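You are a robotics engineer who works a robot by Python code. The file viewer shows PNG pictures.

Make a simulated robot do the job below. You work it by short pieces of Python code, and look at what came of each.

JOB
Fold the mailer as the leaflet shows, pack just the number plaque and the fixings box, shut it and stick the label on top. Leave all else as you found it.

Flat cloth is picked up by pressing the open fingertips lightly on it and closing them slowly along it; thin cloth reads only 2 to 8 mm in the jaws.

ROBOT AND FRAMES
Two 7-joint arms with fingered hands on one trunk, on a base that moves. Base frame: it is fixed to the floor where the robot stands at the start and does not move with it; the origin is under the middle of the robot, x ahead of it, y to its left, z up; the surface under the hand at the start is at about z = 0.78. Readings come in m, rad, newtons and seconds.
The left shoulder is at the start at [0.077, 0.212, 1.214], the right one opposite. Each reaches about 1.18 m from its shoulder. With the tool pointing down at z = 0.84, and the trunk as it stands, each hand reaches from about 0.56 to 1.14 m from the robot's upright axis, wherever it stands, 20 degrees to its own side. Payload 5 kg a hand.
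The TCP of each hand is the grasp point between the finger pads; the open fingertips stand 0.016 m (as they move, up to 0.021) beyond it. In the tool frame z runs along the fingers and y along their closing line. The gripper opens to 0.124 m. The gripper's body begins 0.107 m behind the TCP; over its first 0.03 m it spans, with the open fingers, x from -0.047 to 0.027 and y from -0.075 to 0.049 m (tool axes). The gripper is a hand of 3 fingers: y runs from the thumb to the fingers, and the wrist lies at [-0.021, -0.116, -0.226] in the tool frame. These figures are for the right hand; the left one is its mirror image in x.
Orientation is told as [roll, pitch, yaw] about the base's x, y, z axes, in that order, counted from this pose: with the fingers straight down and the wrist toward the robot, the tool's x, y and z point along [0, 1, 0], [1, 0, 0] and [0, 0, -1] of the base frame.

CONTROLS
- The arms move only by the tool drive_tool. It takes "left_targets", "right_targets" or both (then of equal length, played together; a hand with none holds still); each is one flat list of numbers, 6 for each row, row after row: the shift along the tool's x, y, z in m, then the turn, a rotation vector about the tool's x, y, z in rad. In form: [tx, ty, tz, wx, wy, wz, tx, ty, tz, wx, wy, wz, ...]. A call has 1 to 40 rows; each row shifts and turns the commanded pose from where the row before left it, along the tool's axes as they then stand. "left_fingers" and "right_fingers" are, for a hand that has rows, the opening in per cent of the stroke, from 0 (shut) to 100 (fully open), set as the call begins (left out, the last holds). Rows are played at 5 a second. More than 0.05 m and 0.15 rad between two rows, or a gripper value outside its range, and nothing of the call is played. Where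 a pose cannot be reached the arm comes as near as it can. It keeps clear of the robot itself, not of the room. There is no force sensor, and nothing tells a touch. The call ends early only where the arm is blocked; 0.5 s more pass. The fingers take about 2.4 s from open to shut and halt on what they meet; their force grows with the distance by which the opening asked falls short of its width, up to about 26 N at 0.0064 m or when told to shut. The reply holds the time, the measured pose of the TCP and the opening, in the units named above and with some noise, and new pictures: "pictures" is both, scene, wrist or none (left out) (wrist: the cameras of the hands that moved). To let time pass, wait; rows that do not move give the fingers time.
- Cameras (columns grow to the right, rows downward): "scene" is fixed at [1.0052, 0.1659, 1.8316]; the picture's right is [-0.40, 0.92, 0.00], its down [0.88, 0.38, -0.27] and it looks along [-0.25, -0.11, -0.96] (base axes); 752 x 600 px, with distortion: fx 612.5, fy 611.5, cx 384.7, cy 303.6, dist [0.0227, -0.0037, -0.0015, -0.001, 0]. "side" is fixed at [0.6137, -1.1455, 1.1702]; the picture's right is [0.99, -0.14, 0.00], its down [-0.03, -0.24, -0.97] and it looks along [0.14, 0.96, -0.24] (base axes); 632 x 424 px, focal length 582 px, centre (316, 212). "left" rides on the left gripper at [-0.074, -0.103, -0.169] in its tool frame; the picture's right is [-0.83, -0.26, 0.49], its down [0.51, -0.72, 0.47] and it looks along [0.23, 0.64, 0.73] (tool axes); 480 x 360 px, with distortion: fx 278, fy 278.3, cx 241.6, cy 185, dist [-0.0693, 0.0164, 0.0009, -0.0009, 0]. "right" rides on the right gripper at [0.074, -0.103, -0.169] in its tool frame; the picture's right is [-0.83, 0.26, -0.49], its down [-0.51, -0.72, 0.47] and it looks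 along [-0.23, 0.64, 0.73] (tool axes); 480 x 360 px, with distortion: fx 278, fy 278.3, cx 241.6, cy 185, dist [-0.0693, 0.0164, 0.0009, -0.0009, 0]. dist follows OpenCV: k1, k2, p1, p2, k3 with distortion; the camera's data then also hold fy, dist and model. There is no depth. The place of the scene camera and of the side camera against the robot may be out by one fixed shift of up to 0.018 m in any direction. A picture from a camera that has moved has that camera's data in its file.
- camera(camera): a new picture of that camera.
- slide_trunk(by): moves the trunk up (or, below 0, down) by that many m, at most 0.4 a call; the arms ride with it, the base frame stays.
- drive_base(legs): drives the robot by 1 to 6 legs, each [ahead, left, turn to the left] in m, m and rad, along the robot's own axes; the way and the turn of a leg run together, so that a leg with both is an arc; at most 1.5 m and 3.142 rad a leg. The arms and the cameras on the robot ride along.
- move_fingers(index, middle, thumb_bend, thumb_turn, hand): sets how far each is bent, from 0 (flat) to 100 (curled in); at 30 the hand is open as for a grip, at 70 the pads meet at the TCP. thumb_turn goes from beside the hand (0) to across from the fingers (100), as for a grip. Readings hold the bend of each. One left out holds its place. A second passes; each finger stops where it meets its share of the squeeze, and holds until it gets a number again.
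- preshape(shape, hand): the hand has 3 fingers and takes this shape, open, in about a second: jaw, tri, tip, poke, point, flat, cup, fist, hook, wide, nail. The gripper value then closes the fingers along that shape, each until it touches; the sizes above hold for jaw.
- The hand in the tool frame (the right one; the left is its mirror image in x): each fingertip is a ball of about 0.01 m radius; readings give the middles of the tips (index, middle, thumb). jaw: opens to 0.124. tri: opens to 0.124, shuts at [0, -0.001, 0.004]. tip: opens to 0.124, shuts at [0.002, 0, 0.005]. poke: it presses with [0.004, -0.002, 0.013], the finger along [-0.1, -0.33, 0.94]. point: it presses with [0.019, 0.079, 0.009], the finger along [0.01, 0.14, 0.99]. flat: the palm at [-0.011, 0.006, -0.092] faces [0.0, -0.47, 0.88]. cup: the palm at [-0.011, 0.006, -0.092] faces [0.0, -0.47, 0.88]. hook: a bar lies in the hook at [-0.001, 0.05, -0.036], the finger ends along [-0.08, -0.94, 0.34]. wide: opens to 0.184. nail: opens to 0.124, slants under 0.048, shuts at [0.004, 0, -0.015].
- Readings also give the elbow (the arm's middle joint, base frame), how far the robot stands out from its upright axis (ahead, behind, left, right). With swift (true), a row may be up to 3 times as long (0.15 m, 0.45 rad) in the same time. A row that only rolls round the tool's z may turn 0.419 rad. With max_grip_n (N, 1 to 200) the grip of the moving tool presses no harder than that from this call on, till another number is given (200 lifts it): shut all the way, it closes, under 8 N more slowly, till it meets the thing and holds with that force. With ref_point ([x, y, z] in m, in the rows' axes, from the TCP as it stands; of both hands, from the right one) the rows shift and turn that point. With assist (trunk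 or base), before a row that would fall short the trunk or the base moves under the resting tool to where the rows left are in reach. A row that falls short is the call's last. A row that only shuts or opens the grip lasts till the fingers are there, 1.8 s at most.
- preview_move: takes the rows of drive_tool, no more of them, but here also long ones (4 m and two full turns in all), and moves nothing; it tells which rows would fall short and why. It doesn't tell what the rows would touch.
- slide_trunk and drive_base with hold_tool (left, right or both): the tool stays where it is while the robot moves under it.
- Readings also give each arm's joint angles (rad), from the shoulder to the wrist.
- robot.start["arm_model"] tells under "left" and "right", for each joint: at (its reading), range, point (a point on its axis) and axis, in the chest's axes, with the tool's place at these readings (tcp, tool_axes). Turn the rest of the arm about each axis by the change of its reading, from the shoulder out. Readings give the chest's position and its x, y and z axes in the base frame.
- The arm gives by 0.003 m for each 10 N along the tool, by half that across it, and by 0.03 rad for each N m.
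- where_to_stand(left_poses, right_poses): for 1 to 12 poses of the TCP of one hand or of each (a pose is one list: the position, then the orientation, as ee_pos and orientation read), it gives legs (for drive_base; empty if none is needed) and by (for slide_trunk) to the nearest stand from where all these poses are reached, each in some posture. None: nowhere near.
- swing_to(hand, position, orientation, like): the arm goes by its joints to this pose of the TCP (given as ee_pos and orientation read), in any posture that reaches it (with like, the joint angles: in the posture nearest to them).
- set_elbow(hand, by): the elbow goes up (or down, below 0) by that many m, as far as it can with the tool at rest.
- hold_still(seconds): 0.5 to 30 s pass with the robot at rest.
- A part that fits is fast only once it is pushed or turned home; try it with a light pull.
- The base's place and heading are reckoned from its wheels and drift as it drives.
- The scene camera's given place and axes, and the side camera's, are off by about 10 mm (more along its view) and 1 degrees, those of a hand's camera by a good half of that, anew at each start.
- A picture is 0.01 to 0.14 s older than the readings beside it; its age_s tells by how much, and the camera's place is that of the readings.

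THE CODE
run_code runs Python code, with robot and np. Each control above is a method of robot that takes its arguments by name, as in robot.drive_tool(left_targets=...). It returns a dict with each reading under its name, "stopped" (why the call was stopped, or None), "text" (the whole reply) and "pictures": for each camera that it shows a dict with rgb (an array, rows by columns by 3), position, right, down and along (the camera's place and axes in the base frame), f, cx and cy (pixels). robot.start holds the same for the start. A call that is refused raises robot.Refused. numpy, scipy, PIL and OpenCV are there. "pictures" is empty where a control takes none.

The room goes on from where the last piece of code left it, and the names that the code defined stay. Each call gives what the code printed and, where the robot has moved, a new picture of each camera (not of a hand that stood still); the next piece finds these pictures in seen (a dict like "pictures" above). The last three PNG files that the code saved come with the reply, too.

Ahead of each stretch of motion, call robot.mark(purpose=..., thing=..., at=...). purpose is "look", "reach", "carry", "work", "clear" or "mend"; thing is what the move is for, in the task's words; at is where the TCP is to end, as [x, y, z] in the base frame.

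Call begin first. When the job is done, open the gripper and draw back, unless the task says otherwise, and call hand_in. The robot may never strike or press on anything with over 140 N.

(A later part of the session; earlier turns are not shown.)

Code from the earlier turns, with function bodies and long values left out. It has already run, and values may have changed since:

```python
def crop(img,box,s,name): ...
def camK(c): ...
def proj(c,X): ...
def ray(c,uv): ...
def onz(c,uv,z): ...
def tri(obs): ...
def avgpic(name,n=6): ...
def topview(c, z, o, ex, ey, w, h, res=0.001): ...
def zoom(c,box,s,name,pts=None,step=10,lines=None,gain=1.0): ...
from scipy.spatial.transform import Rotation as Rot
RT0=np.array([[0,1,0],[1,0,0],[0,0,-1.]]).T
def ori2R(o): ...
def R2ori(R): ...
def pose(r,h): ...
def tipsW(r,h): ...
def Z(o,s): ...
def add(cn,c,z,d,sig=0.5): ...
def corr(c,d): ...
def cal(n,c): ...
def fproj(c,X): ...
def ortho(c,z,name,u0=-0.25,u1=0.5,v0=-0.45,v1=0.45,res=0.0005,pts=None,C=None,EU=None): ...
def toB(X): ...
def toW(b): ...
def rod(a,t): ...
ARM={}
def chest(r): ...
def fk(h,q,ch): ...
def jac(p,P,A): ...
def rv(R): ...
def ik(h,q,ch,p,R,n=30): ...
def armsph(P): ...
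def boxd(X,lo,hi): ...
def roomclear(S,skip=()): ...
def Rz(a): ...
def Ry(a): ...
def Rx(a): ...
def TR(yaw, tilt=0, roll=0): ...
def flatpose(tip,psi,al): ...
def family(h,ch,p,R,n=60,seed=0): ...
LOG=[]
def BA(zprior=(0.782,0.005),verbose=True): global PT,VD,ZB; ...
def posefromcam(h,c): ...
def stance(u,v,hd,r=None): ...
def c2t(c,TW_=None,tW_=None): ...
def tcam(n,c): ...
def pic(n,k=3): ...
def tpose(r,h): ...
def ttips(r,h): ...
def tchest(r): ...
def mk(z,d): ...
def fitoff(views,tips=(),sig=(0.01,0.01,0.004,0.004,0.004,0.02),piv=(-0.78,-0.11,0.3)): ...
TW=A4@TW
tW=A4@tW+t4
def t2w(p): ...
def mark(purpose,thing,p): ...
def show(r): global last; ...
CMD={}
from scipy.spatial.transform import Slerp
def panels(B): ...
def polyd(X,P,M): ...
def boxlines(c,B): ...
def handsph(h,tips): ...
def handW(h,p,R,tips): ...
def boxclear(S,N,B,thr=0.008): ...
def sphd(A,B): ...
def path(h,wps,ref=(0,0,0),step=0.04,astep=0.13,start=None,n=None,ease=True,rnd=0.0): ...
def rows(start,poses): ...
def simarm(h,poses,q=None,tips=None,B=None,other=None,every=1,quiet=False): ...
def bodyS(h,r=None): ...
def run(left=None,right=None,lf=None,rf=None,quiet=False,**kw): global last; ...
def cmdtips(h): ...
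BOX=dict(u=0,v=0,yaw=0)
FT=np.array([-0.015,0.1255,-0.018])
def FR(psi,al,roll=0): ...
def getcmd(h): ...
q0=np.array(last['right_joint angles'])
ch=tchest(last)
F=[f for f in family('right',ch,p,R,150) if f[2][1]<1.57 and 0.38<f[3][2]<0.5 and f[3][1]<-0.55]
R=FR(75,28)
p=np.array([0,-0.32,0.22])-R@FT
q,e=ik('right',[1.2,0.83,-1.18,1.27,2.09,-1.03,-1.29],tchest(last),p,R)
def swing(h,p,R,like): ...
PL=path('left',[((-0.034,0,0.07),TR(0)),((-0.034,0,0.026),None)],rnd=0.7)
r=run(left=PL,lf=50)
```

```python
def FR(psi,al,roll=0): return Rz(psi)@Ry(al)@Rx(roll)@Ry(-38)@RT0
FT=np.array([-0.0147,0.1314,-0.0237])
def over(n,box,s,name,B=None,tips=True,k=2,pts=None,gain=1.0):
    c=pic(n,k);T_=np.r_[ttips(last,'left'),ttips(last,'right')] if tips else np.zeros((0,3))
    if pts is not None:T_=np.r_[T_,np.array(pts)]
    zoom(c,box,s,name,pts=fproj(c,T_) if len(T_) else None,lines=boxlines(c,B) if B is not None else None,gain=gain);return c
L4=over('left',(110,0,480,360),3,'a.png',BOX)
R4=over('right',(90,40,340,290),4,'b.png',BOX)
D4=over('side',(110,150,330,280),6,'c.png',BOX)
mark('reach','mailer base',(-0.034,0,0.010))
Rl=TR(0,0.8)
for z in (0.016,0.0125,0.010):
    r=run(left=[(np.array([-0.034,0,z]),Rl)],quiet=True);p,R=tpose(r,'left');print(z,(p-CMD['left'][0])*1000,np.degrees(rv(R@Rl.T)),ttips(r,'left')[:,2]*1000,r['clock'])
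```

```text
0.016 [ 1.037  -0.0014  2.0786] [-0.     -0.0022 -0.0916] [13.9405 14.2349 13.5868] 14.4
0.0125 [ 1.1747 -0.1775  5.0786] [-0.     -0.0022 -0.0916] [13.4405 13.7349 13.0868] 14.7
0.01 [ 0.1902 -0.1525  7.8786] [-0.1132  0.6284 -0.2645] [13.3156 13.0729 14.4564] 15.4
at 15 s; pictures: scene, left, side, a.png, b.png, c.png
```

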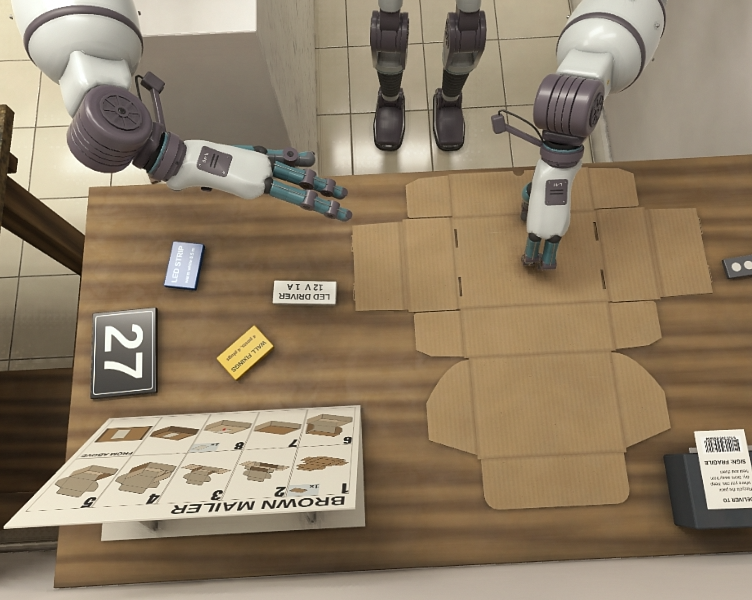

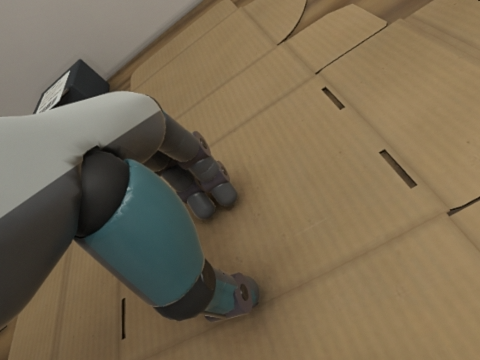

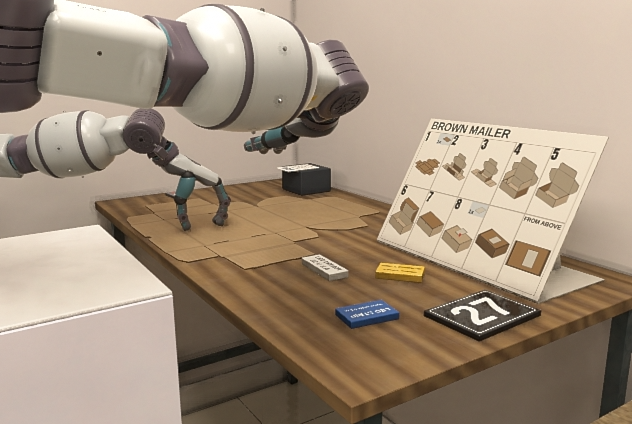

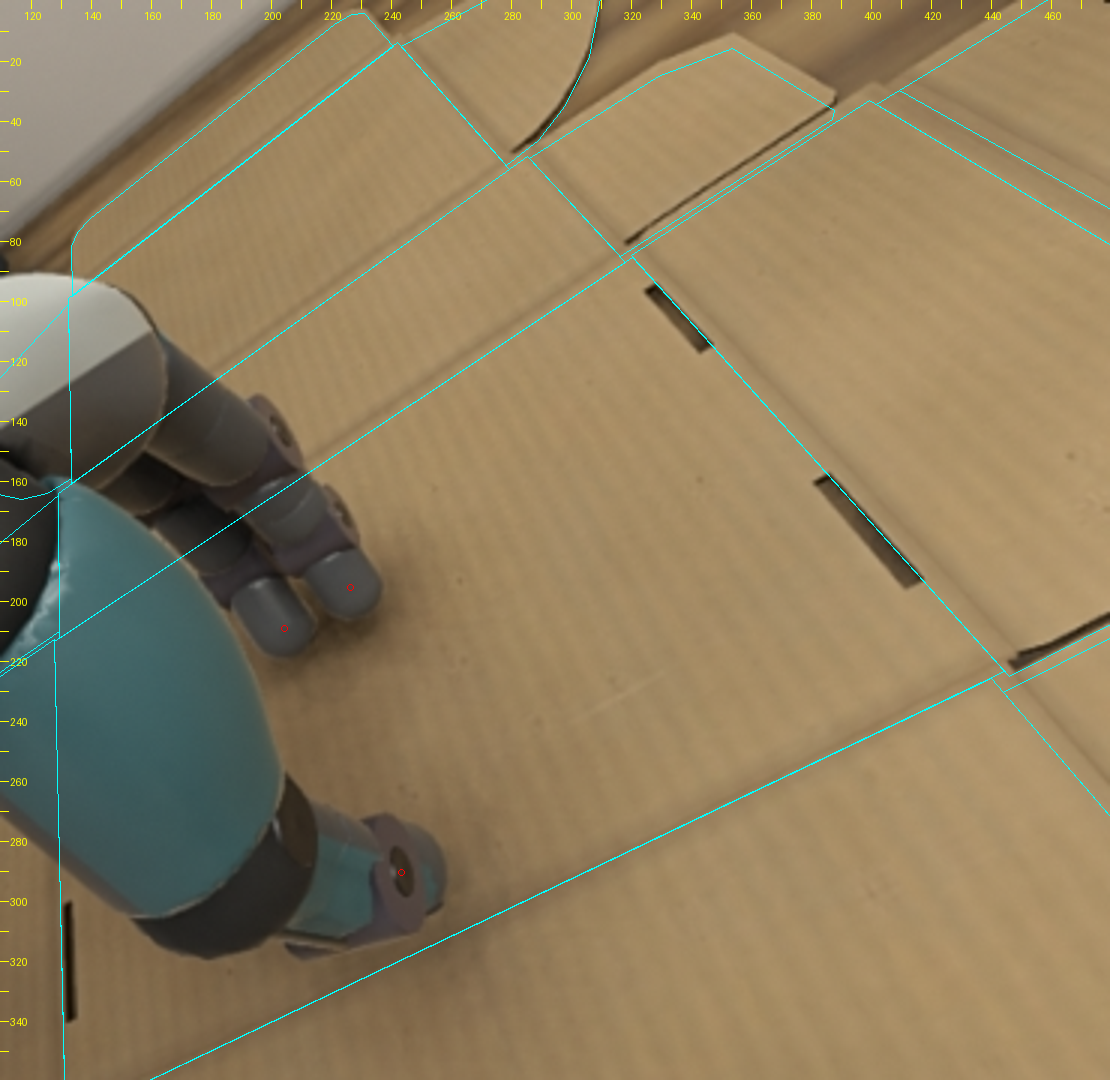

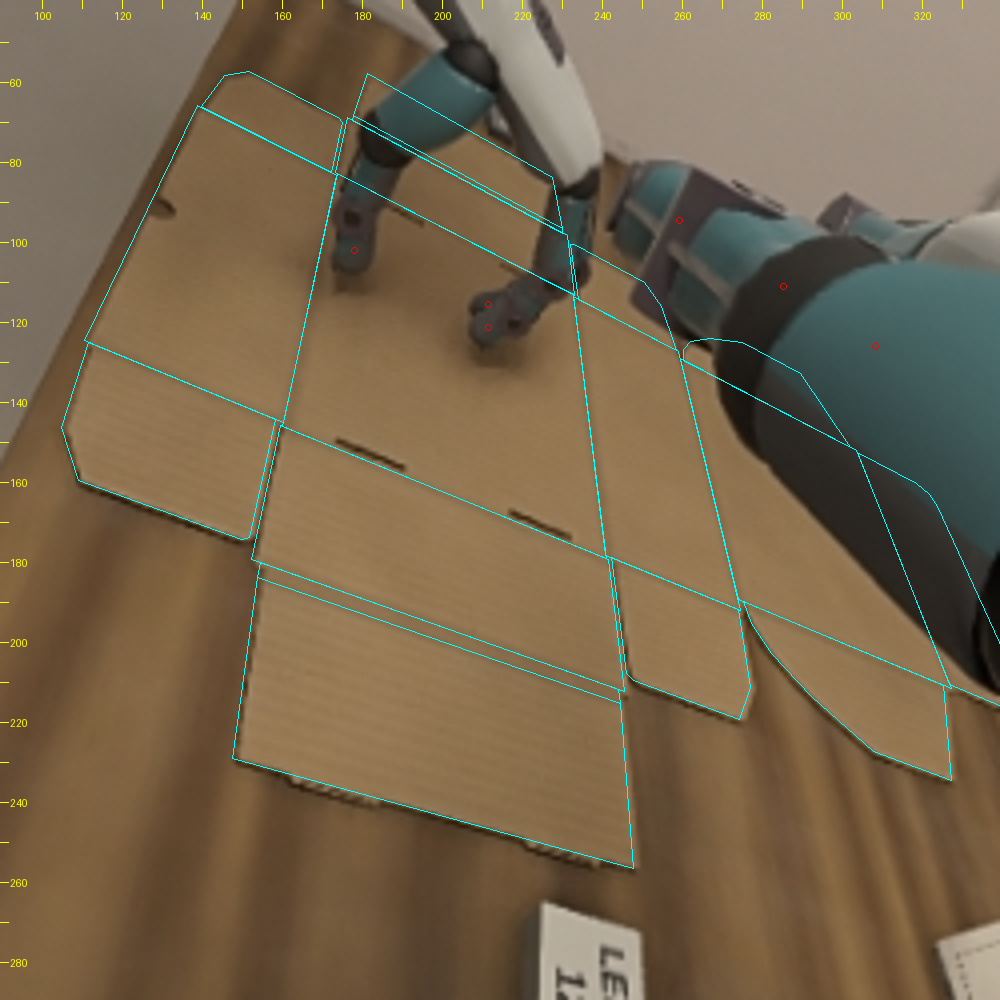

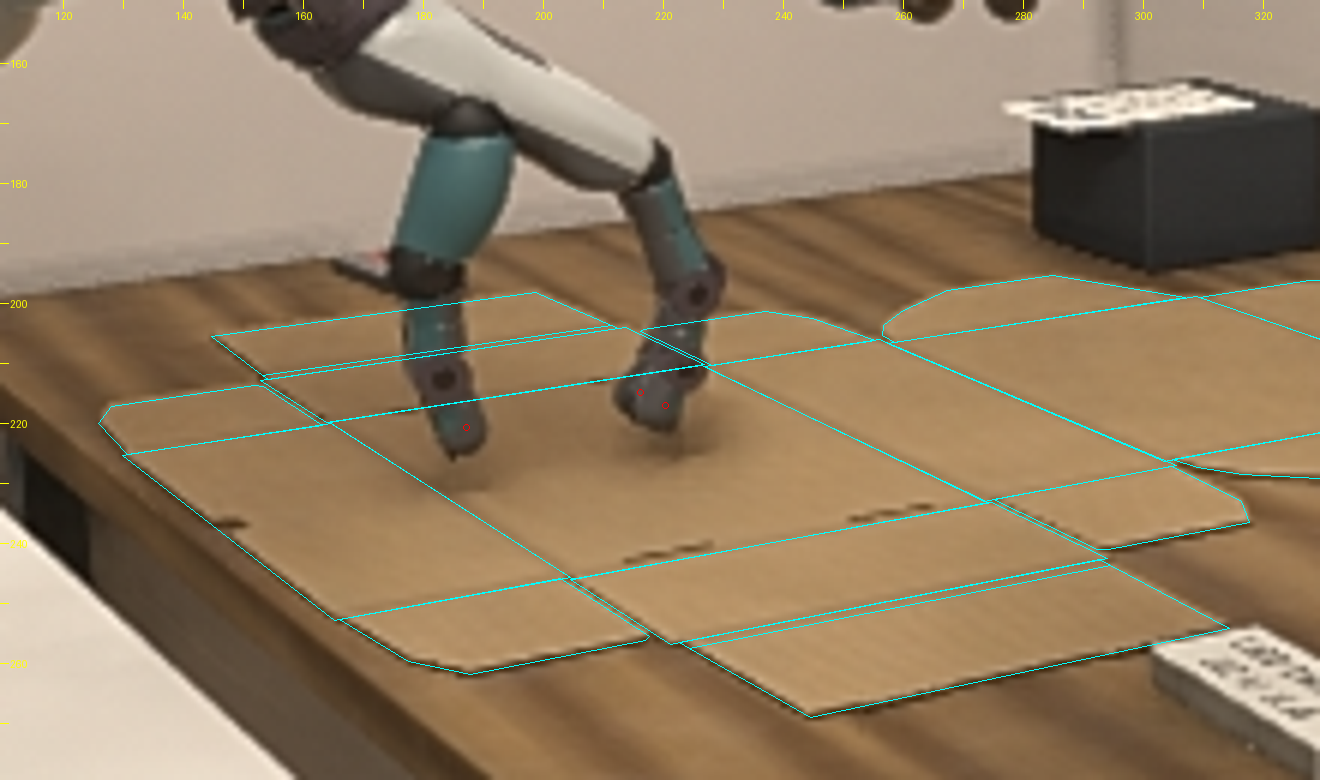

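```python
mark('work','mailer (slide to the table edge)',(-0.171,0,0.013))
r=run(left=[(np.array([-0.038,0,0.013]),Rl)]+[(np.array([-0.038-d,0,0.013]),Rl) for d in(0.012,0.026)])
BOX['u']=-0.03
c=over('scene',(330,130,752,530),3,'a.png',BOX)
```

```text
t 16.5 stopped None trunk [-0.549, 0.015]
  left tcp [-62.5  -0.   17.9] err [ 1.5 -0.   4.9] [-0.  -0.1 -0.1] elbow [-0.55  0.27  0.18] q [ 0.55  0.42 -0.55  1.69  0.16 -1.24  0.65] w 0.0615
     tips [[-21.3, -8.4, 13.2], [-21.2, 14.6, 13.6], [-103.1, -0.8, 13.8]] [50.0, 50.0, 50.0, 100.0]
  right tcp [ -45.5 -429.   173.5] err [-0.6  0.5  1.3] [ 0.  -0.1 -0.1] elbow [-0.5  -0.68  0.41] q [ 1.17  0.85 -1.08  1.26  2.05 -1.11 -1.29] w 0.0
     tips [[-33.2, -320.6, 231.6], [0.3, -315.3, 228.4], [-81.0, -363.8, 247.1]] [0.0, 0.0, 70.0, 0.0]
at 16 s; pictures: scene, left, side, a.png
```

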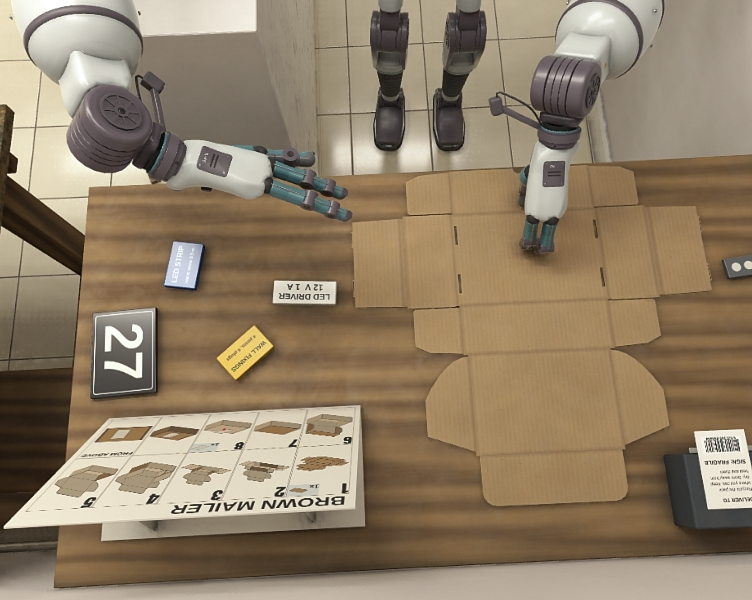

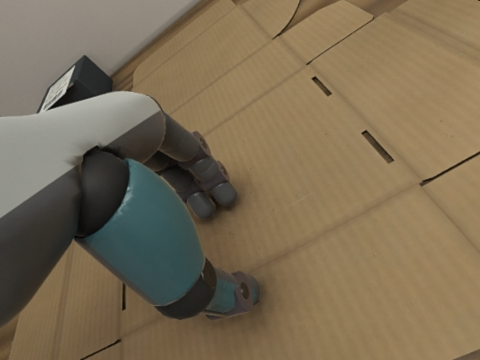

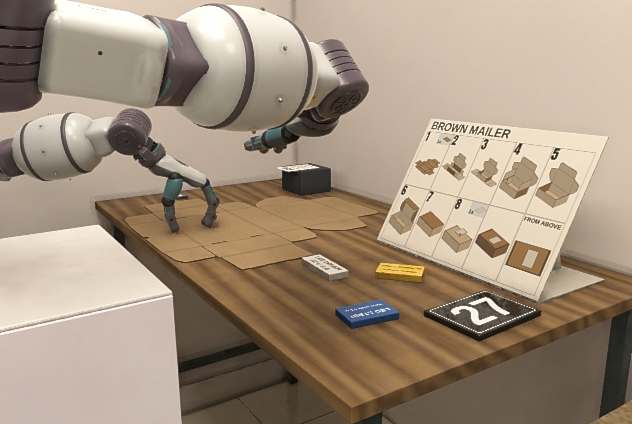

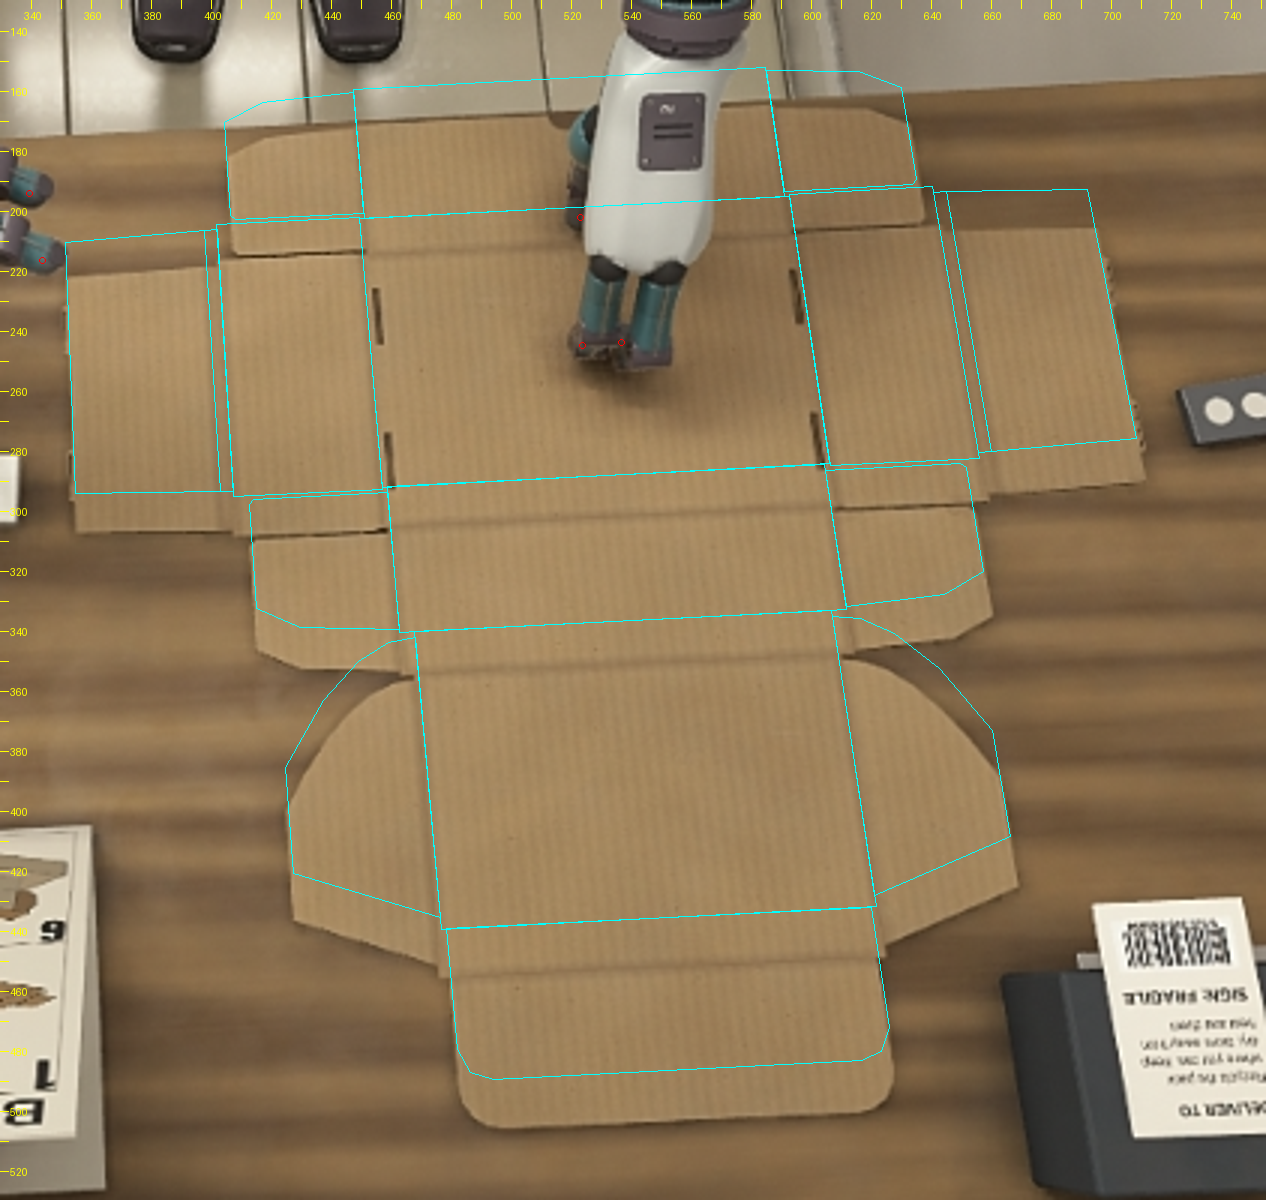

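```python
BOX['u']=-0.005
mark('mend','mailer base (pads instead of nails)',(-0.004,0,0.012))
Rl=TR(0,0.3)
r=run(left=path('left',[((-0.058,0,0.026),None),((-0.004,0,0.026),Rl)],step=0.014,rnd=0.5),lf=100)
r=robot.move_fingers(hand='left',middle=18);show(r)
for z in (0.015,0.0105):
    r=run(left=[(np.array([-0.004,0,z]),Rl)],quiet=True);p,R=tpose(r,'left');print(z,(p-CMD['left'][0])*1000,np.degrees(rv(R@Rl.T)),ttips(r,'left')*1000,r['clock'])
c=over('side',(110,150,330,280),6,'a.png',BOX)
```

```text
t 18.2 stopped None trunk [-0.549, 0.015]
  left tcp [-5.  -0.5 25.9] err [-1.  -0.5 -0.1] [ 0.1 -0.2 -0.1] elbow [-0.5   0.24  0.2 ] q [ 0.66  0.38 -0.56  1.54  0.2  -1.21  0.6 ] w 0.1147
     tips [[66.6, -9.7, 22.4], [66.7, 15.5, 20.5], [-76.9, -0.4, 22.8]] [31.0, 30.0, 35.0, 97.0]
  right tcp [ -45.  -428.9  173.4] err [-0.1  0.6  1.2] [ 0.  -0.1 -0.1] elbow [-0.5  -0.68  0.41] q [ 1.17  0.85 -1.08  1.26  2.05 -1.11 -1.29] w 0.0
     tips [[-32.7, -320.5, 231.5], [0.8, -315.2, 228.3], [-80.5, -363.7, 247.0]] [0.0, 0.0, 70.0, 0.0]
t 19.2 stopped None trunk [-0.549, 0.015]
  left tcp [-4.8 -0.4 25.8] err [-0.8 -0.4 -0.2] [ 0.1 -0.3 -0.1] elbow [-0.5   0.24  0.2 ] q [ 0.66  0.38 -0.56  1.54  0.2  -1.21  0.6 ] w 0.1285
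     tips [[66.7, -9.6, 22.5], [89.8, 15.5, 26.5], [-76.8, -0.3, 22.6]] [31.0, 19.0, 35.0, 97.0]
  right tcp [ -45.2 -429.   173.1] err [-0.3  0.5  0.9] [ 0.  -0.1 -0.1] elbow [-0.5  -0.68  0.41] q [ 1.17  0.85 -1.08  1.26  2.05 -1.11 -1.29] w 0.0
     tips [[-32.8, -320.5, 231.2], [0.7, -315.3, 228.0], [-80.7, -363.7, 246.7]] [0.0, 0.0, 70.0, 0.0]
0.015 [-0.3765 -0.1886  0.1786] [ 0.0572 -0.1584 -0.0913] [[ 67.1386  -9.399   11.7417]
 [ 91.9344  15.0561  17.2644]
 [-76.3541  -0.071   12.1027]] 19.9
0.0105 [-0.4668 -0.1457  1.9786] [ 0.0572 -0.1584 -0.0913] [[ 66.1454  -8.1552   9.6357]
 [ 91.844   15.099   14.5644]
 [-77.2508  -0.5275  10.0958]] 20.4
at 20 s; pictures: scene, left, side, a.png
```

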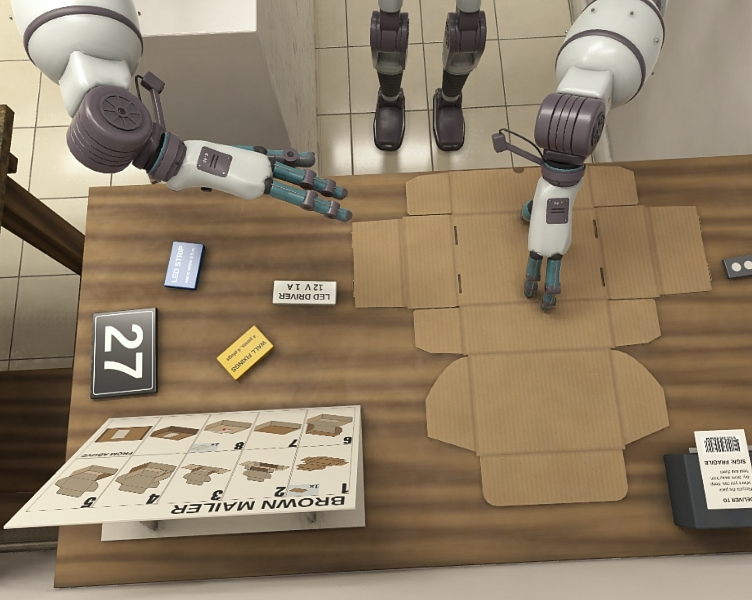

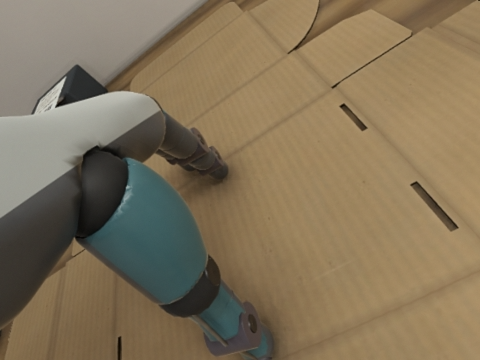

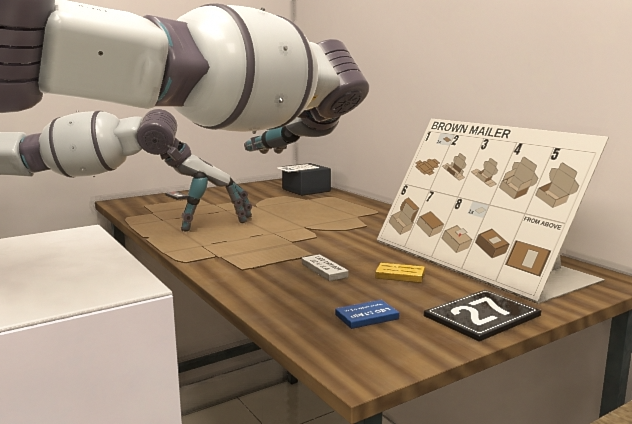

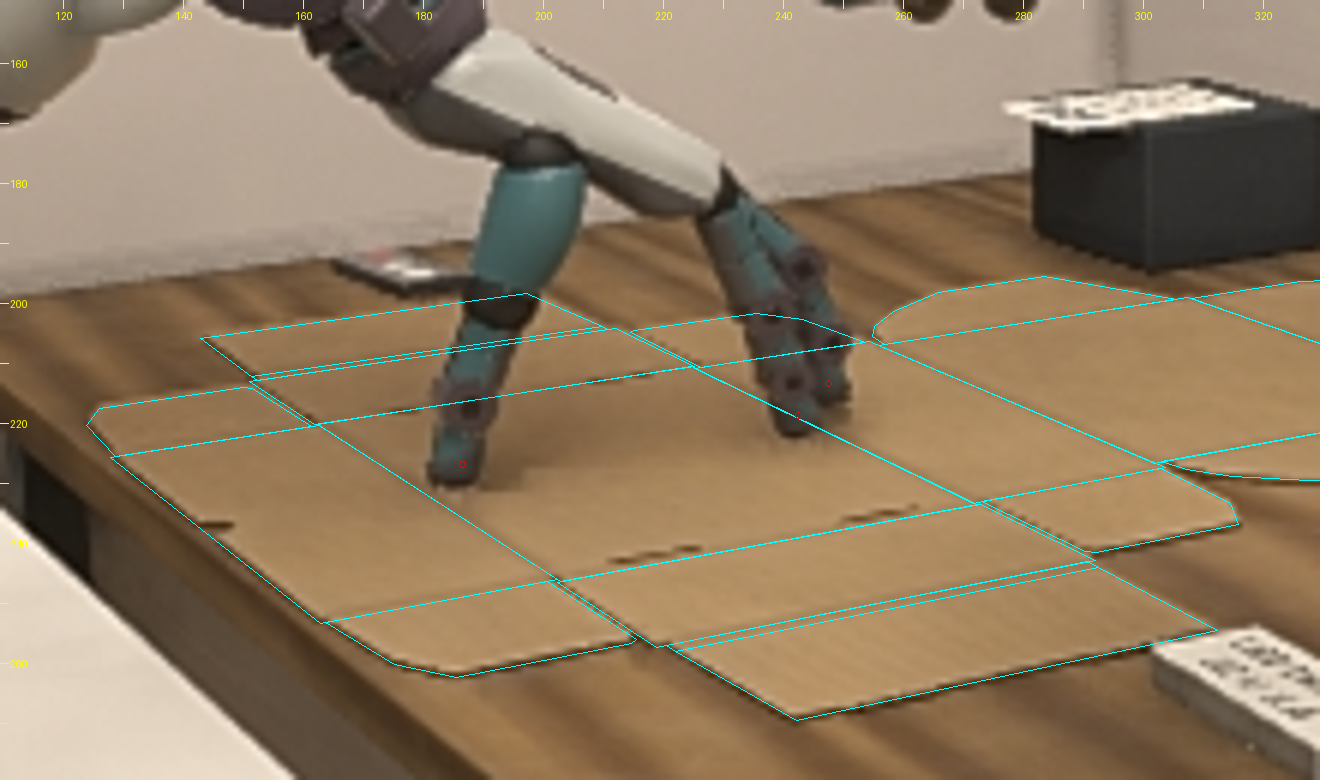

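```python
mark('work','mailer (slide to the table edge)',(-0.137,0,0.010))
r=run(left=path('left',[((-0.137,0,0.0095),None)],step=0.018))
BOX['u']=-0.137
c=over('scene',(330,70,752,470),3,'a.png',BOX)
```

```text
t 22.6 stopped None trunk [-0.549, 0.015]
  left tcp [-135.9    1.7   10.5] err [1.1 1.7 1. ] [-0.  -0.5 -0.1] elbow [-0.6   0.29  0.17] q [ 0.42  0.47 -0.55  1.86  0.12 -1.28  0.71] w 0.1299
     tips [[-64.3, -7.2, 7.8], [-39.6, 16.9, 13.1], [-208.0, 2.0, 7.9]] [30.0, 18.0, 20.0, 98.0]
  right tcp [ -45.3 -429.   173.3] err [-0.4  0.5  1.1] [ 0.  -0.1 -0.1] elbow [-0.5  -0.68  0.41] q [ 1.17  0.85 -1.08  1.26  2.05 -1.11 -1.28] w 0.0
     tips [[-33.0, -320.6, 231.4], [0.6, -315.3, 228.2], [-80.8, -363.8, 246.9]] [0.0, 0.0, 70.0, 0.0]
at 23 s; pictures: scene, left, side, a.png
```

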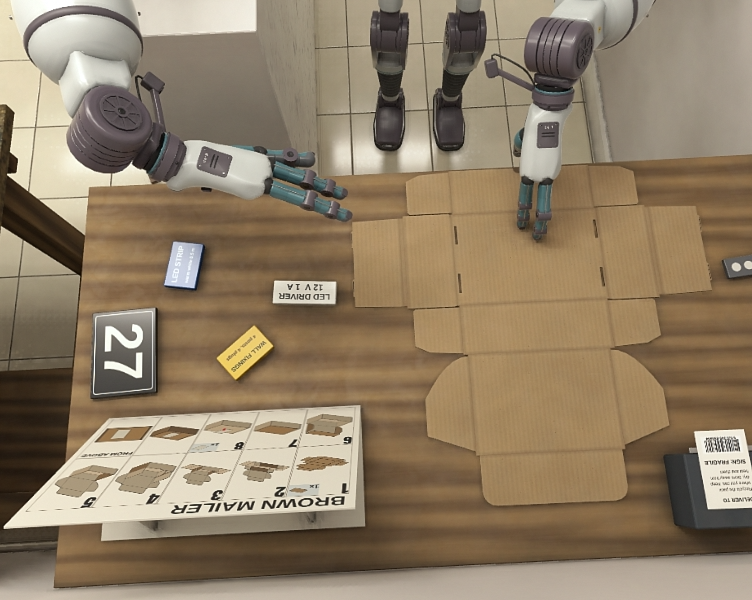

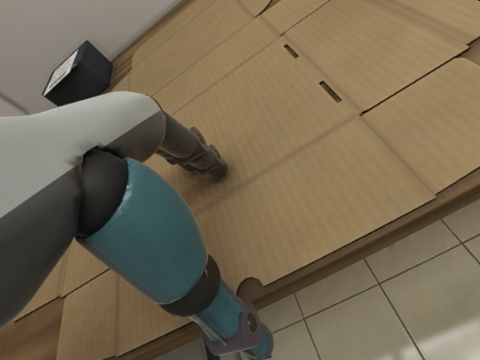

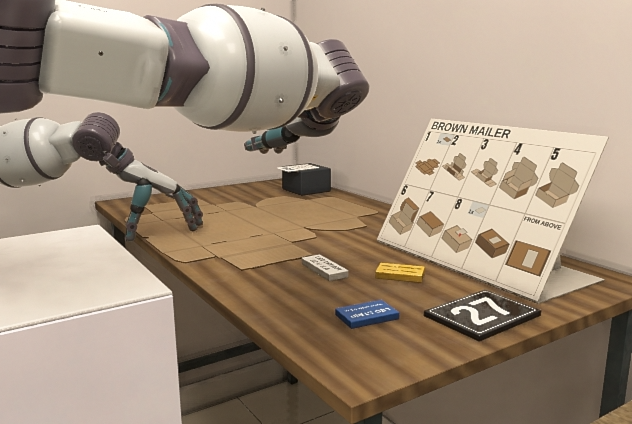

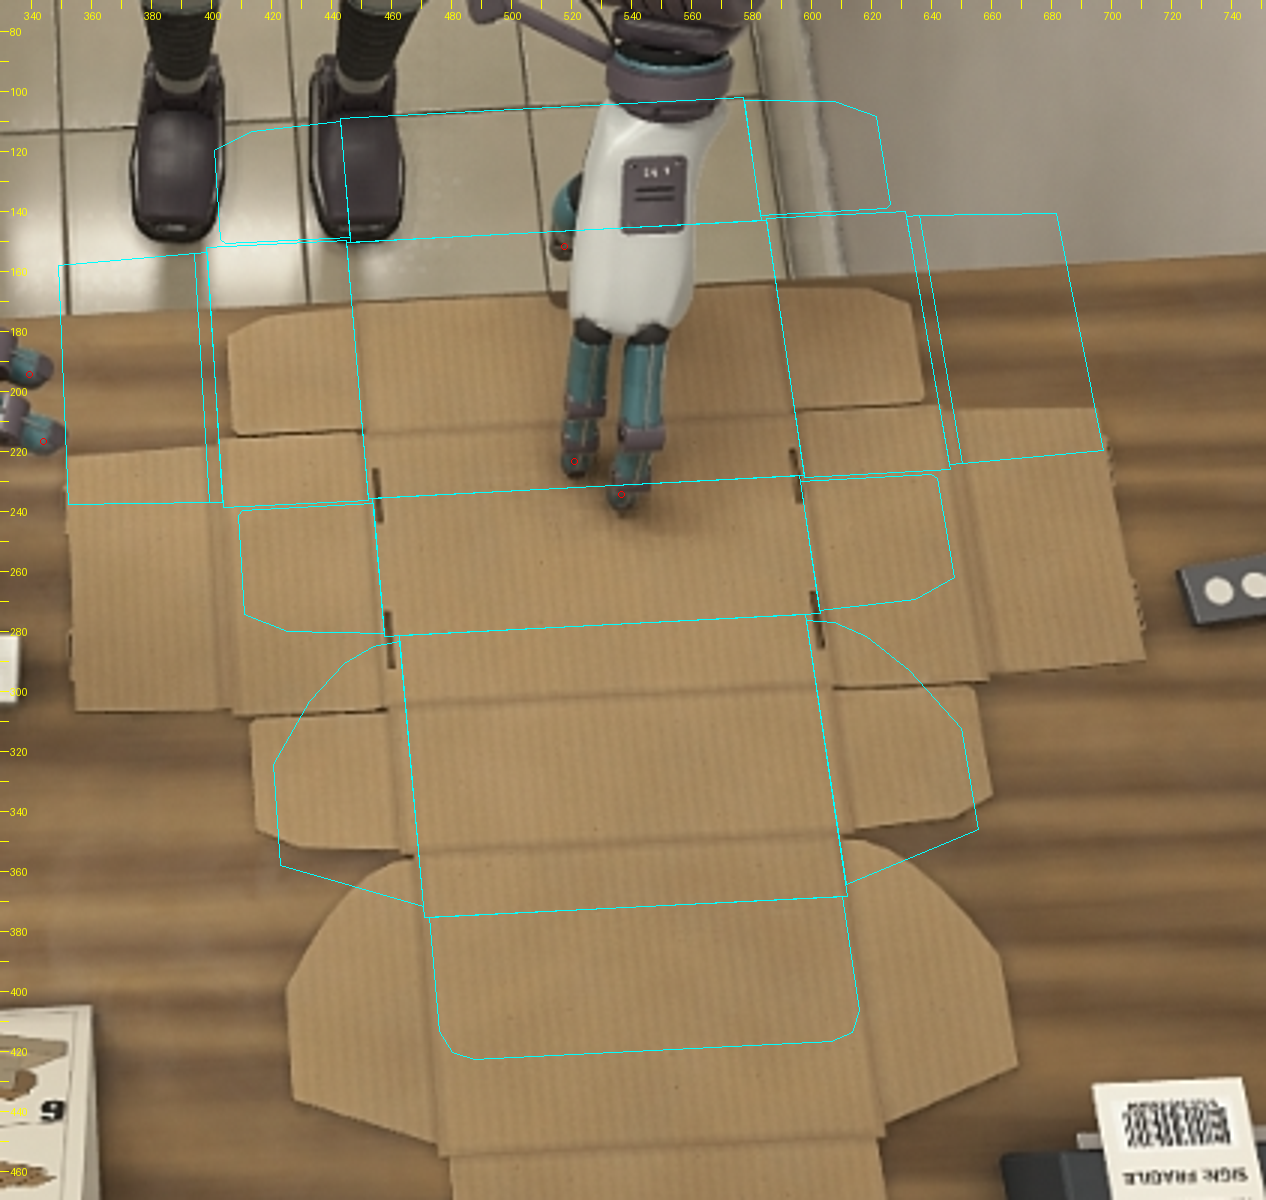

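```python
BOX['u']=-0.005
LI=np.array([-0.0092,0.0711,0.0035])
Rl=TR(-12,-3);Rr=FR(65,45)
PL=path('left',[((-0.055,0.02,0.04),None),((0.097,0.265,0.04),Rl),((0.097,0.265,0.014),None)],ref=LI,rnd=0.6)
PR=path('right',[((0.097,-0.265,0.06),Rr),((0.097,-0.265,0.014),None)],ref=FT,rnd=0.6)
q=simarm('left',PL+path('left',[((0.097,0.265,0.006),None),((-0.045,0.265,0.006),None)],ref=LI,start=PL[-1]),B=BOX,every=3);print(q)
q=simarm('right',PR+path('right',[((0.097,-0.265,0.007),None),((-0.045,-0.265,0.007),None)],ref=FT,start=PR[-1]),B=BOX,every=2);print(q)
def prev(left=None,right=None):
    a={};n=max(len(x) for x in(left,right) if x)
    for h,P in(('left',left),('right',right)):
        if P: a[h+'_targets']=rows(CMD[h],list(P)+[P[-1]]*(n-len(P)))
    t=robot.preview_move(**a)['text'];print([l for l in t.split('\n') if 'fingertips at' not in l]);return 'every row is in reach' in t
prev(PL,PR)
```

```text
0 e0 el[-0.6   0.3   0.17] lim0.64 arm 104 wallL hand 11 table {}
 3 e0 el[-0.58  0.35  0.21] lim0.73 arm 54 wallL hand 32 table {}
 6 e0 el[-0.55  0.38  0.25] lim0.92 arm 21 wallL hand 32 table {}
 9 e0 el[-0.51  0.38  0.28] lim1.00 arm 17 wallL hand 22 table {}
12 e0 el[-0.55  0.4   0.27] lim1.04 arm -5 wallL hand -2 table {'iL': 'idxT -4'}
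15 e0 el[-0.63  0.45  0.28] lim0.86 arm -53 wallL hand -2 table {'iL': 'idxT -4'}
[ 0.3658  0.8802 -0.3471  1.6499  0.7967 -0.949   0.1632]
 0 e0 el[-0.49 -0.67  0.41] lim0.84 arm 171 cab hand 193 driver {}
 2 e0 el[-0.46 -0.64  0.41] lim0.96 arm 170 cab hand 141 driver {}
 4 e0 el[-0.43 -0.6   0.41] lim0.99 arm 169 cab hand 87 table {}
 6 e0 el[-0.4  -0.56  0.39] lim0.87 arm 154 cab hand 24 table {}
 8 e0 el[-0.41 -0.56  0.38] lim0.88 arm 136 driver hand -1 table {'iR': 'midT 0'}
10 e0 el[-0.46 -0.63  0.38] lim1.11 arm 110 cab hand -1 table {'iR': 'midT -3'}
12 e0 el[-0.5  -0.67  0.39] lim1.08 arm 84 cab hand -1 table {'iR': 'midT -3'}
[ 1.1462  0.8155 -1.3934  1.4287  1.5618 -0.8294 -0.7496]
['every row is in reach']
at 23 s; pictures: scene, side
```

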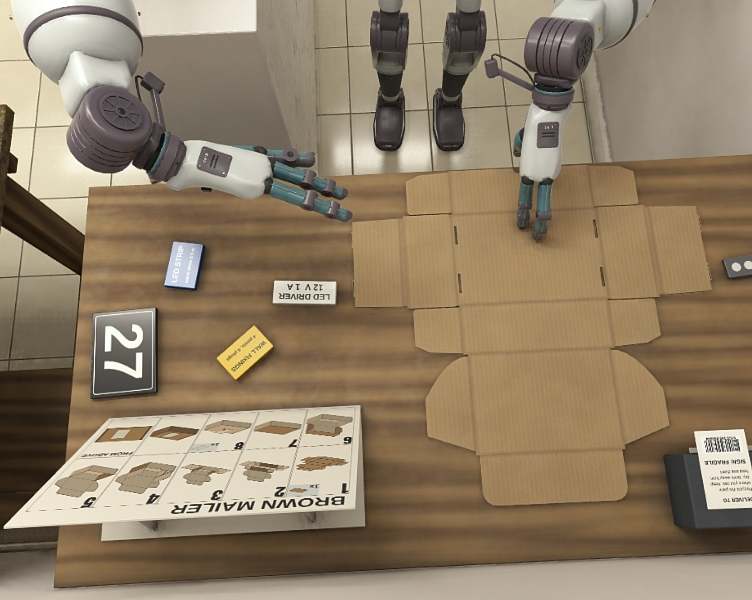

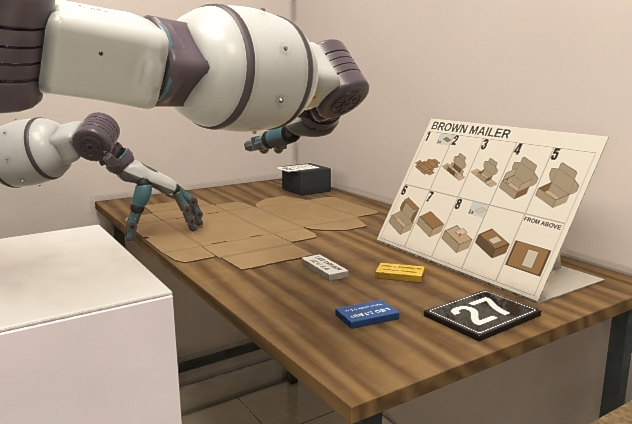

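```python
def simelbow(h,q,dz):
    ch=tchest(last);q=np.array(q,float);p,R,P,A=fk(h,q,ch);z0=P[3][2]
    for i in range(400):
        pp,RR,P,A=fk(h,q,ch)
        if (P[3][2]-z0-dz)*np.sign(dz)>=0:break
        n=np.linalg.svd(jac(pp,P,A))[2][-1];g=(fk(h,q+1e-3*n,ch)[2][3][2]-P[3][2])/1e-3
        if abs(g)<0.01:break
        q,_=ik(h,q+0.01*n*np.sign(g*dz),ch,p,R)
    return q
for dz in(-0.03,-0.045):
  q1=simelbow('left',last['left_joint angles'],dz);print(dz,q1,fk('left',q1,tchest(last))[2][3])
  for psi in(12,):
    Rl=TR(psi,-3)
    PL=path('left',[((-0.055,0.02,0.04),None),((0.097,0.25,0.04),Rl),((0.097,0.25,0.014),None)],ref=LI,rnd=0.6)
    q=simarm('left',PL+path('left',[((0.097,0.25,0.006),None),((-0.045,0.25,0.006),None)],ref=LI,start=PL[-1]),q=q1,every=5);print(q)
```

```text
-0.03 [ 0.34    0.3251 -0.3899  1.861   0.0488 -1.2952  0.53  ] [-0.633   0.231   0.1383]
 0 e0 el[-0.63  0.24  0.14] lim0.64 arm 162 wallL hand 12 table
 5 e0 el[-0.56  0.28  0.18] lim0.72 arm 118 wallL hand 32 table
10 e0 el[-0.53  0.29  0.2 ] lim0.83 arm 109 wallL hand -2 table
14 e0 el[-0.65  0.33  0.18] lim0.75 arm 66 wallL hand -2 table
[ 0.2916  0.5365 -0.1046  1.7599  0.2936 -1.2567  0.4736]
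-0.045 [ 0.3019  0.2209 -0.2886  1.861   0.0023 -1.2982  0.4066] [-0.6502  0.187   0.1236]
 0 e0 el[-0.64  0.19  0.13] lim0.64 arm 167 table hand 12 table
 5 e0 el[-0.57  0.24  0.16] lim0.69 arm 159 wallL hand 32 table
10 e0 el[-0.53  0.26  0.19] lim0.77 arm 141 wallL hand -2 table
14 e0 el[-0.65  0.29  0.15] lim0.72 arm 113 wallL hand -2 table
[ 0.285   0.4183  0.0056  1.76    0.235  -1.29    0.3449]
at 23 s; pictures: none, as the robot has not moved
```

```python
Rl=TR(12,-3)
mark('mend','mailer (push by its rear edges)',np.array([0.097,0.25,0.006])-Rl@LI)
r=robot.set_elbow(hand='left',by=-0.04);show(r)
c=getcmd('left');print((c[0]-CMD['left'][0])*1000,np.degrees(rv(c[1]@CMD['left'][1].T)))
if np.linalg.norm(c[0]-CMD['left'][0])>0.0008: CMD['left']=c
PL=path('left',[((-0.055,0.02,0.04),None),((0.097,0.25,0.04),Rl),((0.097,0.25,0.010),None)],ref=LI,rnd=0.6)
PR=path('right',[((0.097,-0.25,0.06),Rr),((0.097,-0.25,0.011),None)],ref=FT,rnd=0.6,n=len(PL))
simarm('left',PL,every=20)
r=run(PL,PR)
r=run(path('left',[((0.097,0.25,0.0045),None)],ref=LI),path('right',[((0.097,-0.25,0.0055),None)],ref=FT))
```

```text
t 23.8 stopped None trunk [-0.549, 0.015]
  left tcp [-137.1    0.1   12.8] err [-0.1  0.1  3.3] [-0.1 -0.4 -0.1] elbow [-0.64  0.22  0.13] q [ 0.33  0.3  -0.37  1.86  0.04 -1.3   0.5 ] w 0.1298
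     tips [[-65.0, -8.3, 11.2], [-40.8, 15.4, 15.2], [-209.3, 0.3, 10.3]] [30.0, 18.0, 20.0, 98.0]
  right tcp [ -45.3 -428.9  173.1] err [-0.5  0.6  0.9] [ 0.  -0.1 -0.1] elbow [-0.5  -0.68  0.41] q [ 1.17  0.85 -1.08  1.26  2.05 -1.11 -1.28] w 0.0
     tips [[-33.0, -320.4, 231.2], [0.5, -315.2, 228.0], [-80.8, -363.7, 246.7]] [0.0, 0.0, 70.0, 0.0]
[1.0414 0.5974 0.3455] [ 0.0311 -0.0431  0.034 ]
 0 e0 el[-0.63  0.23  0.14] lim0.64 arm 168 table hand 14 table
 9 e0 el[-0.52  0.28  0.2 ] lim0.82 arm 119 wallL hand 3 table
t 26.3 stopped None trunk [-0.549, 0.015]
  left tcp [ 24.8 244.5  17.9] err [-1.1  0.2  0.7] [-0.1 -0.1 -0.2] elbow [-0.52  0.28  0.2 ] q [ 0.61  0.43 -0.16  1.37  0.27 -1.18  0.34] w 0.1283
     tips [[95.1, 251.2, 10.0], [115.8, 279.2, 14.2], [-45.9, 229.9, 20.0]] [31.0, 18.0, 20.0, 98.0]
  right tcp [  26.9 -364.1    4.1] err [-0.5  0.5  0.6] [ 0.1 -0.1  0.1] elbow [-0.4  -0.55  0.38] q [ 1.24  0.5  -1.32  0.88  1.7  -0.96 -1.04] w 0.0
     tips [[63.2, -247.0, 19.8], [96.3, -249.4, 11.9], [12.6, -273.2, 53.7]] [0.0, 0.0, 70.0, 0.0]
t 27.0 stopped None trunk [-0.549, 0.015]
  left tcp [ 25.1 244.8  13. ] err [-0.7  0.5  1.3] [-0.  -0.4 -0.1] elbow [-0.52  0.28  0.2 ] q [ 0.61  0.43 -0.16  1.36  0.26 -1.17  0.35] w 0.1283
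     tips [[95.4, 251.6, 5.5], [116.1, 279.7, 9.9], [-45.6, 230.0, 14.6]] [31.0, 18.0, 20.0, 98.0]
  right tcp [  27.  -365.    -0.6] err [-0.3 -0.4  1.4] [ 0.2 -0.1  0.2] elbow [-0.4  -0.55  0.38] q [ 1.23  0.5  -1.31  0.86  1.7  -0.96 -1.05] w 0.0
     tips [[63.1, -247.8, 15.4], [96.2, -250.1, 7.4], [12.5, -274.1, 49.1]] [0.0, 0.0, 70.0, 0.0]
at 27 s; pictures: scene, right, left, side
```

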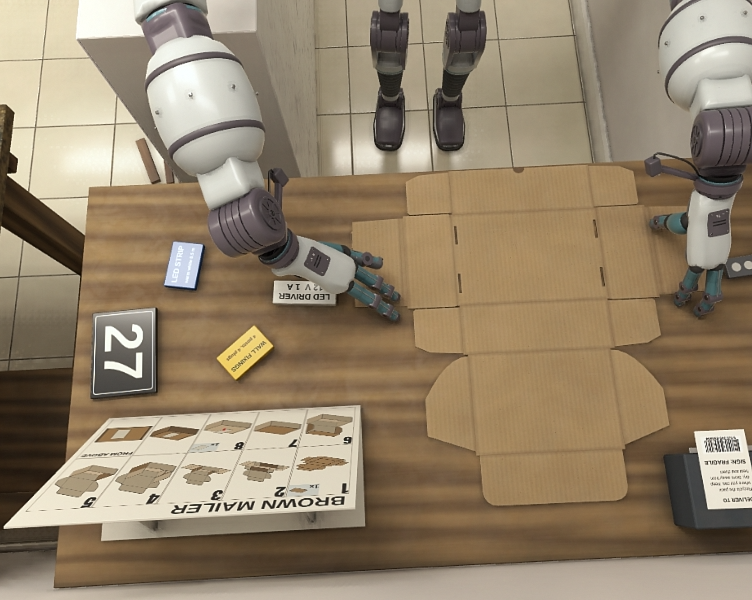

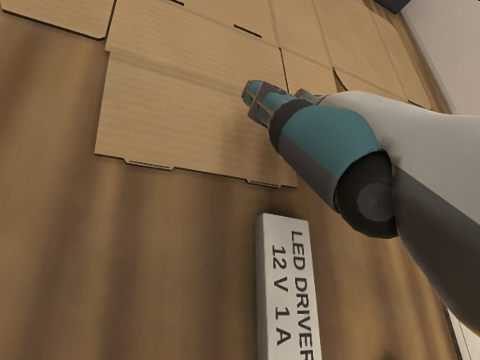

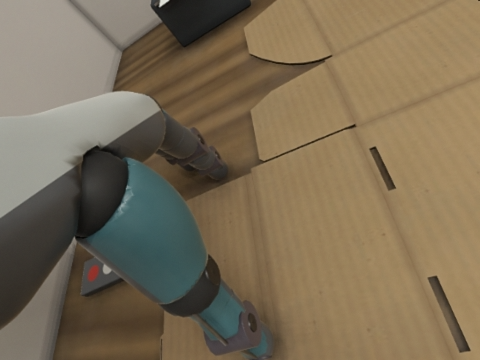

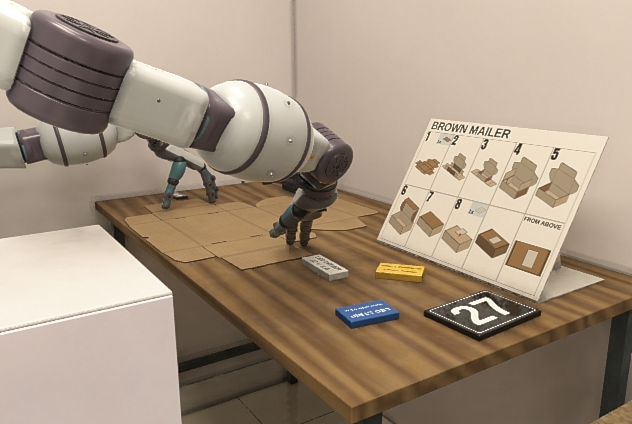

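```python
mark('work','mailer (slide to the table edge)',np.array([-0.048,0.25,0.003])-Rl@LI)
PL=path('left',[((0.088,0.25,0.0028),None),((-0.047,0.25,0.0028),None)],ref=LI,step=0.015)
PR=path('right',[((0.088,-0.25,0.004),None),((-0.048,-0.25,0.004),None)],ref=FT,n=len(PL))
r=run(PL,PR)
BOX['u']=-0.137
c=over('scene',(330,70,752,470),3,'a.png',BOX)
```

```text
t 29.6 stopped None trunk [-0.549, 0.015]
  left tcp [-116.   244.6   12.1] err [2.2 0.3 2.1] [ 0.  -0.4 -0.1] elbow [-0.65  0.32  0.17] q [ 0.28  0.51 -0.08  1.76  0.28 -1.25  0.44] w 0.1309
     tips [[-42.1, 250.9, 6.1], [-25.0, 279.5, 9.0], [-186.7, 229.8, 13.7]] [30.0, 18.0, 19.0, 98.0]
  right tcp [-118.1 -364.3   -1.9] err [-0.4  0.3  1.6] [ 0.6 -0.4 -0. ] elbow [-0.5  -0.67  0.39] q [ 1.14  0.81 -1.4   1.45  1.54 -0.81 -0.72] w 0.0
     tips [[-81.5, -247.5, 15.1], [-48.9, -250.2, 6.5], [-132.4, -273.8, 48.4]] [0.0, 0.0, 70.0, 0.0]
at 30 s; pictures: scene, right, left, side, a.png
```

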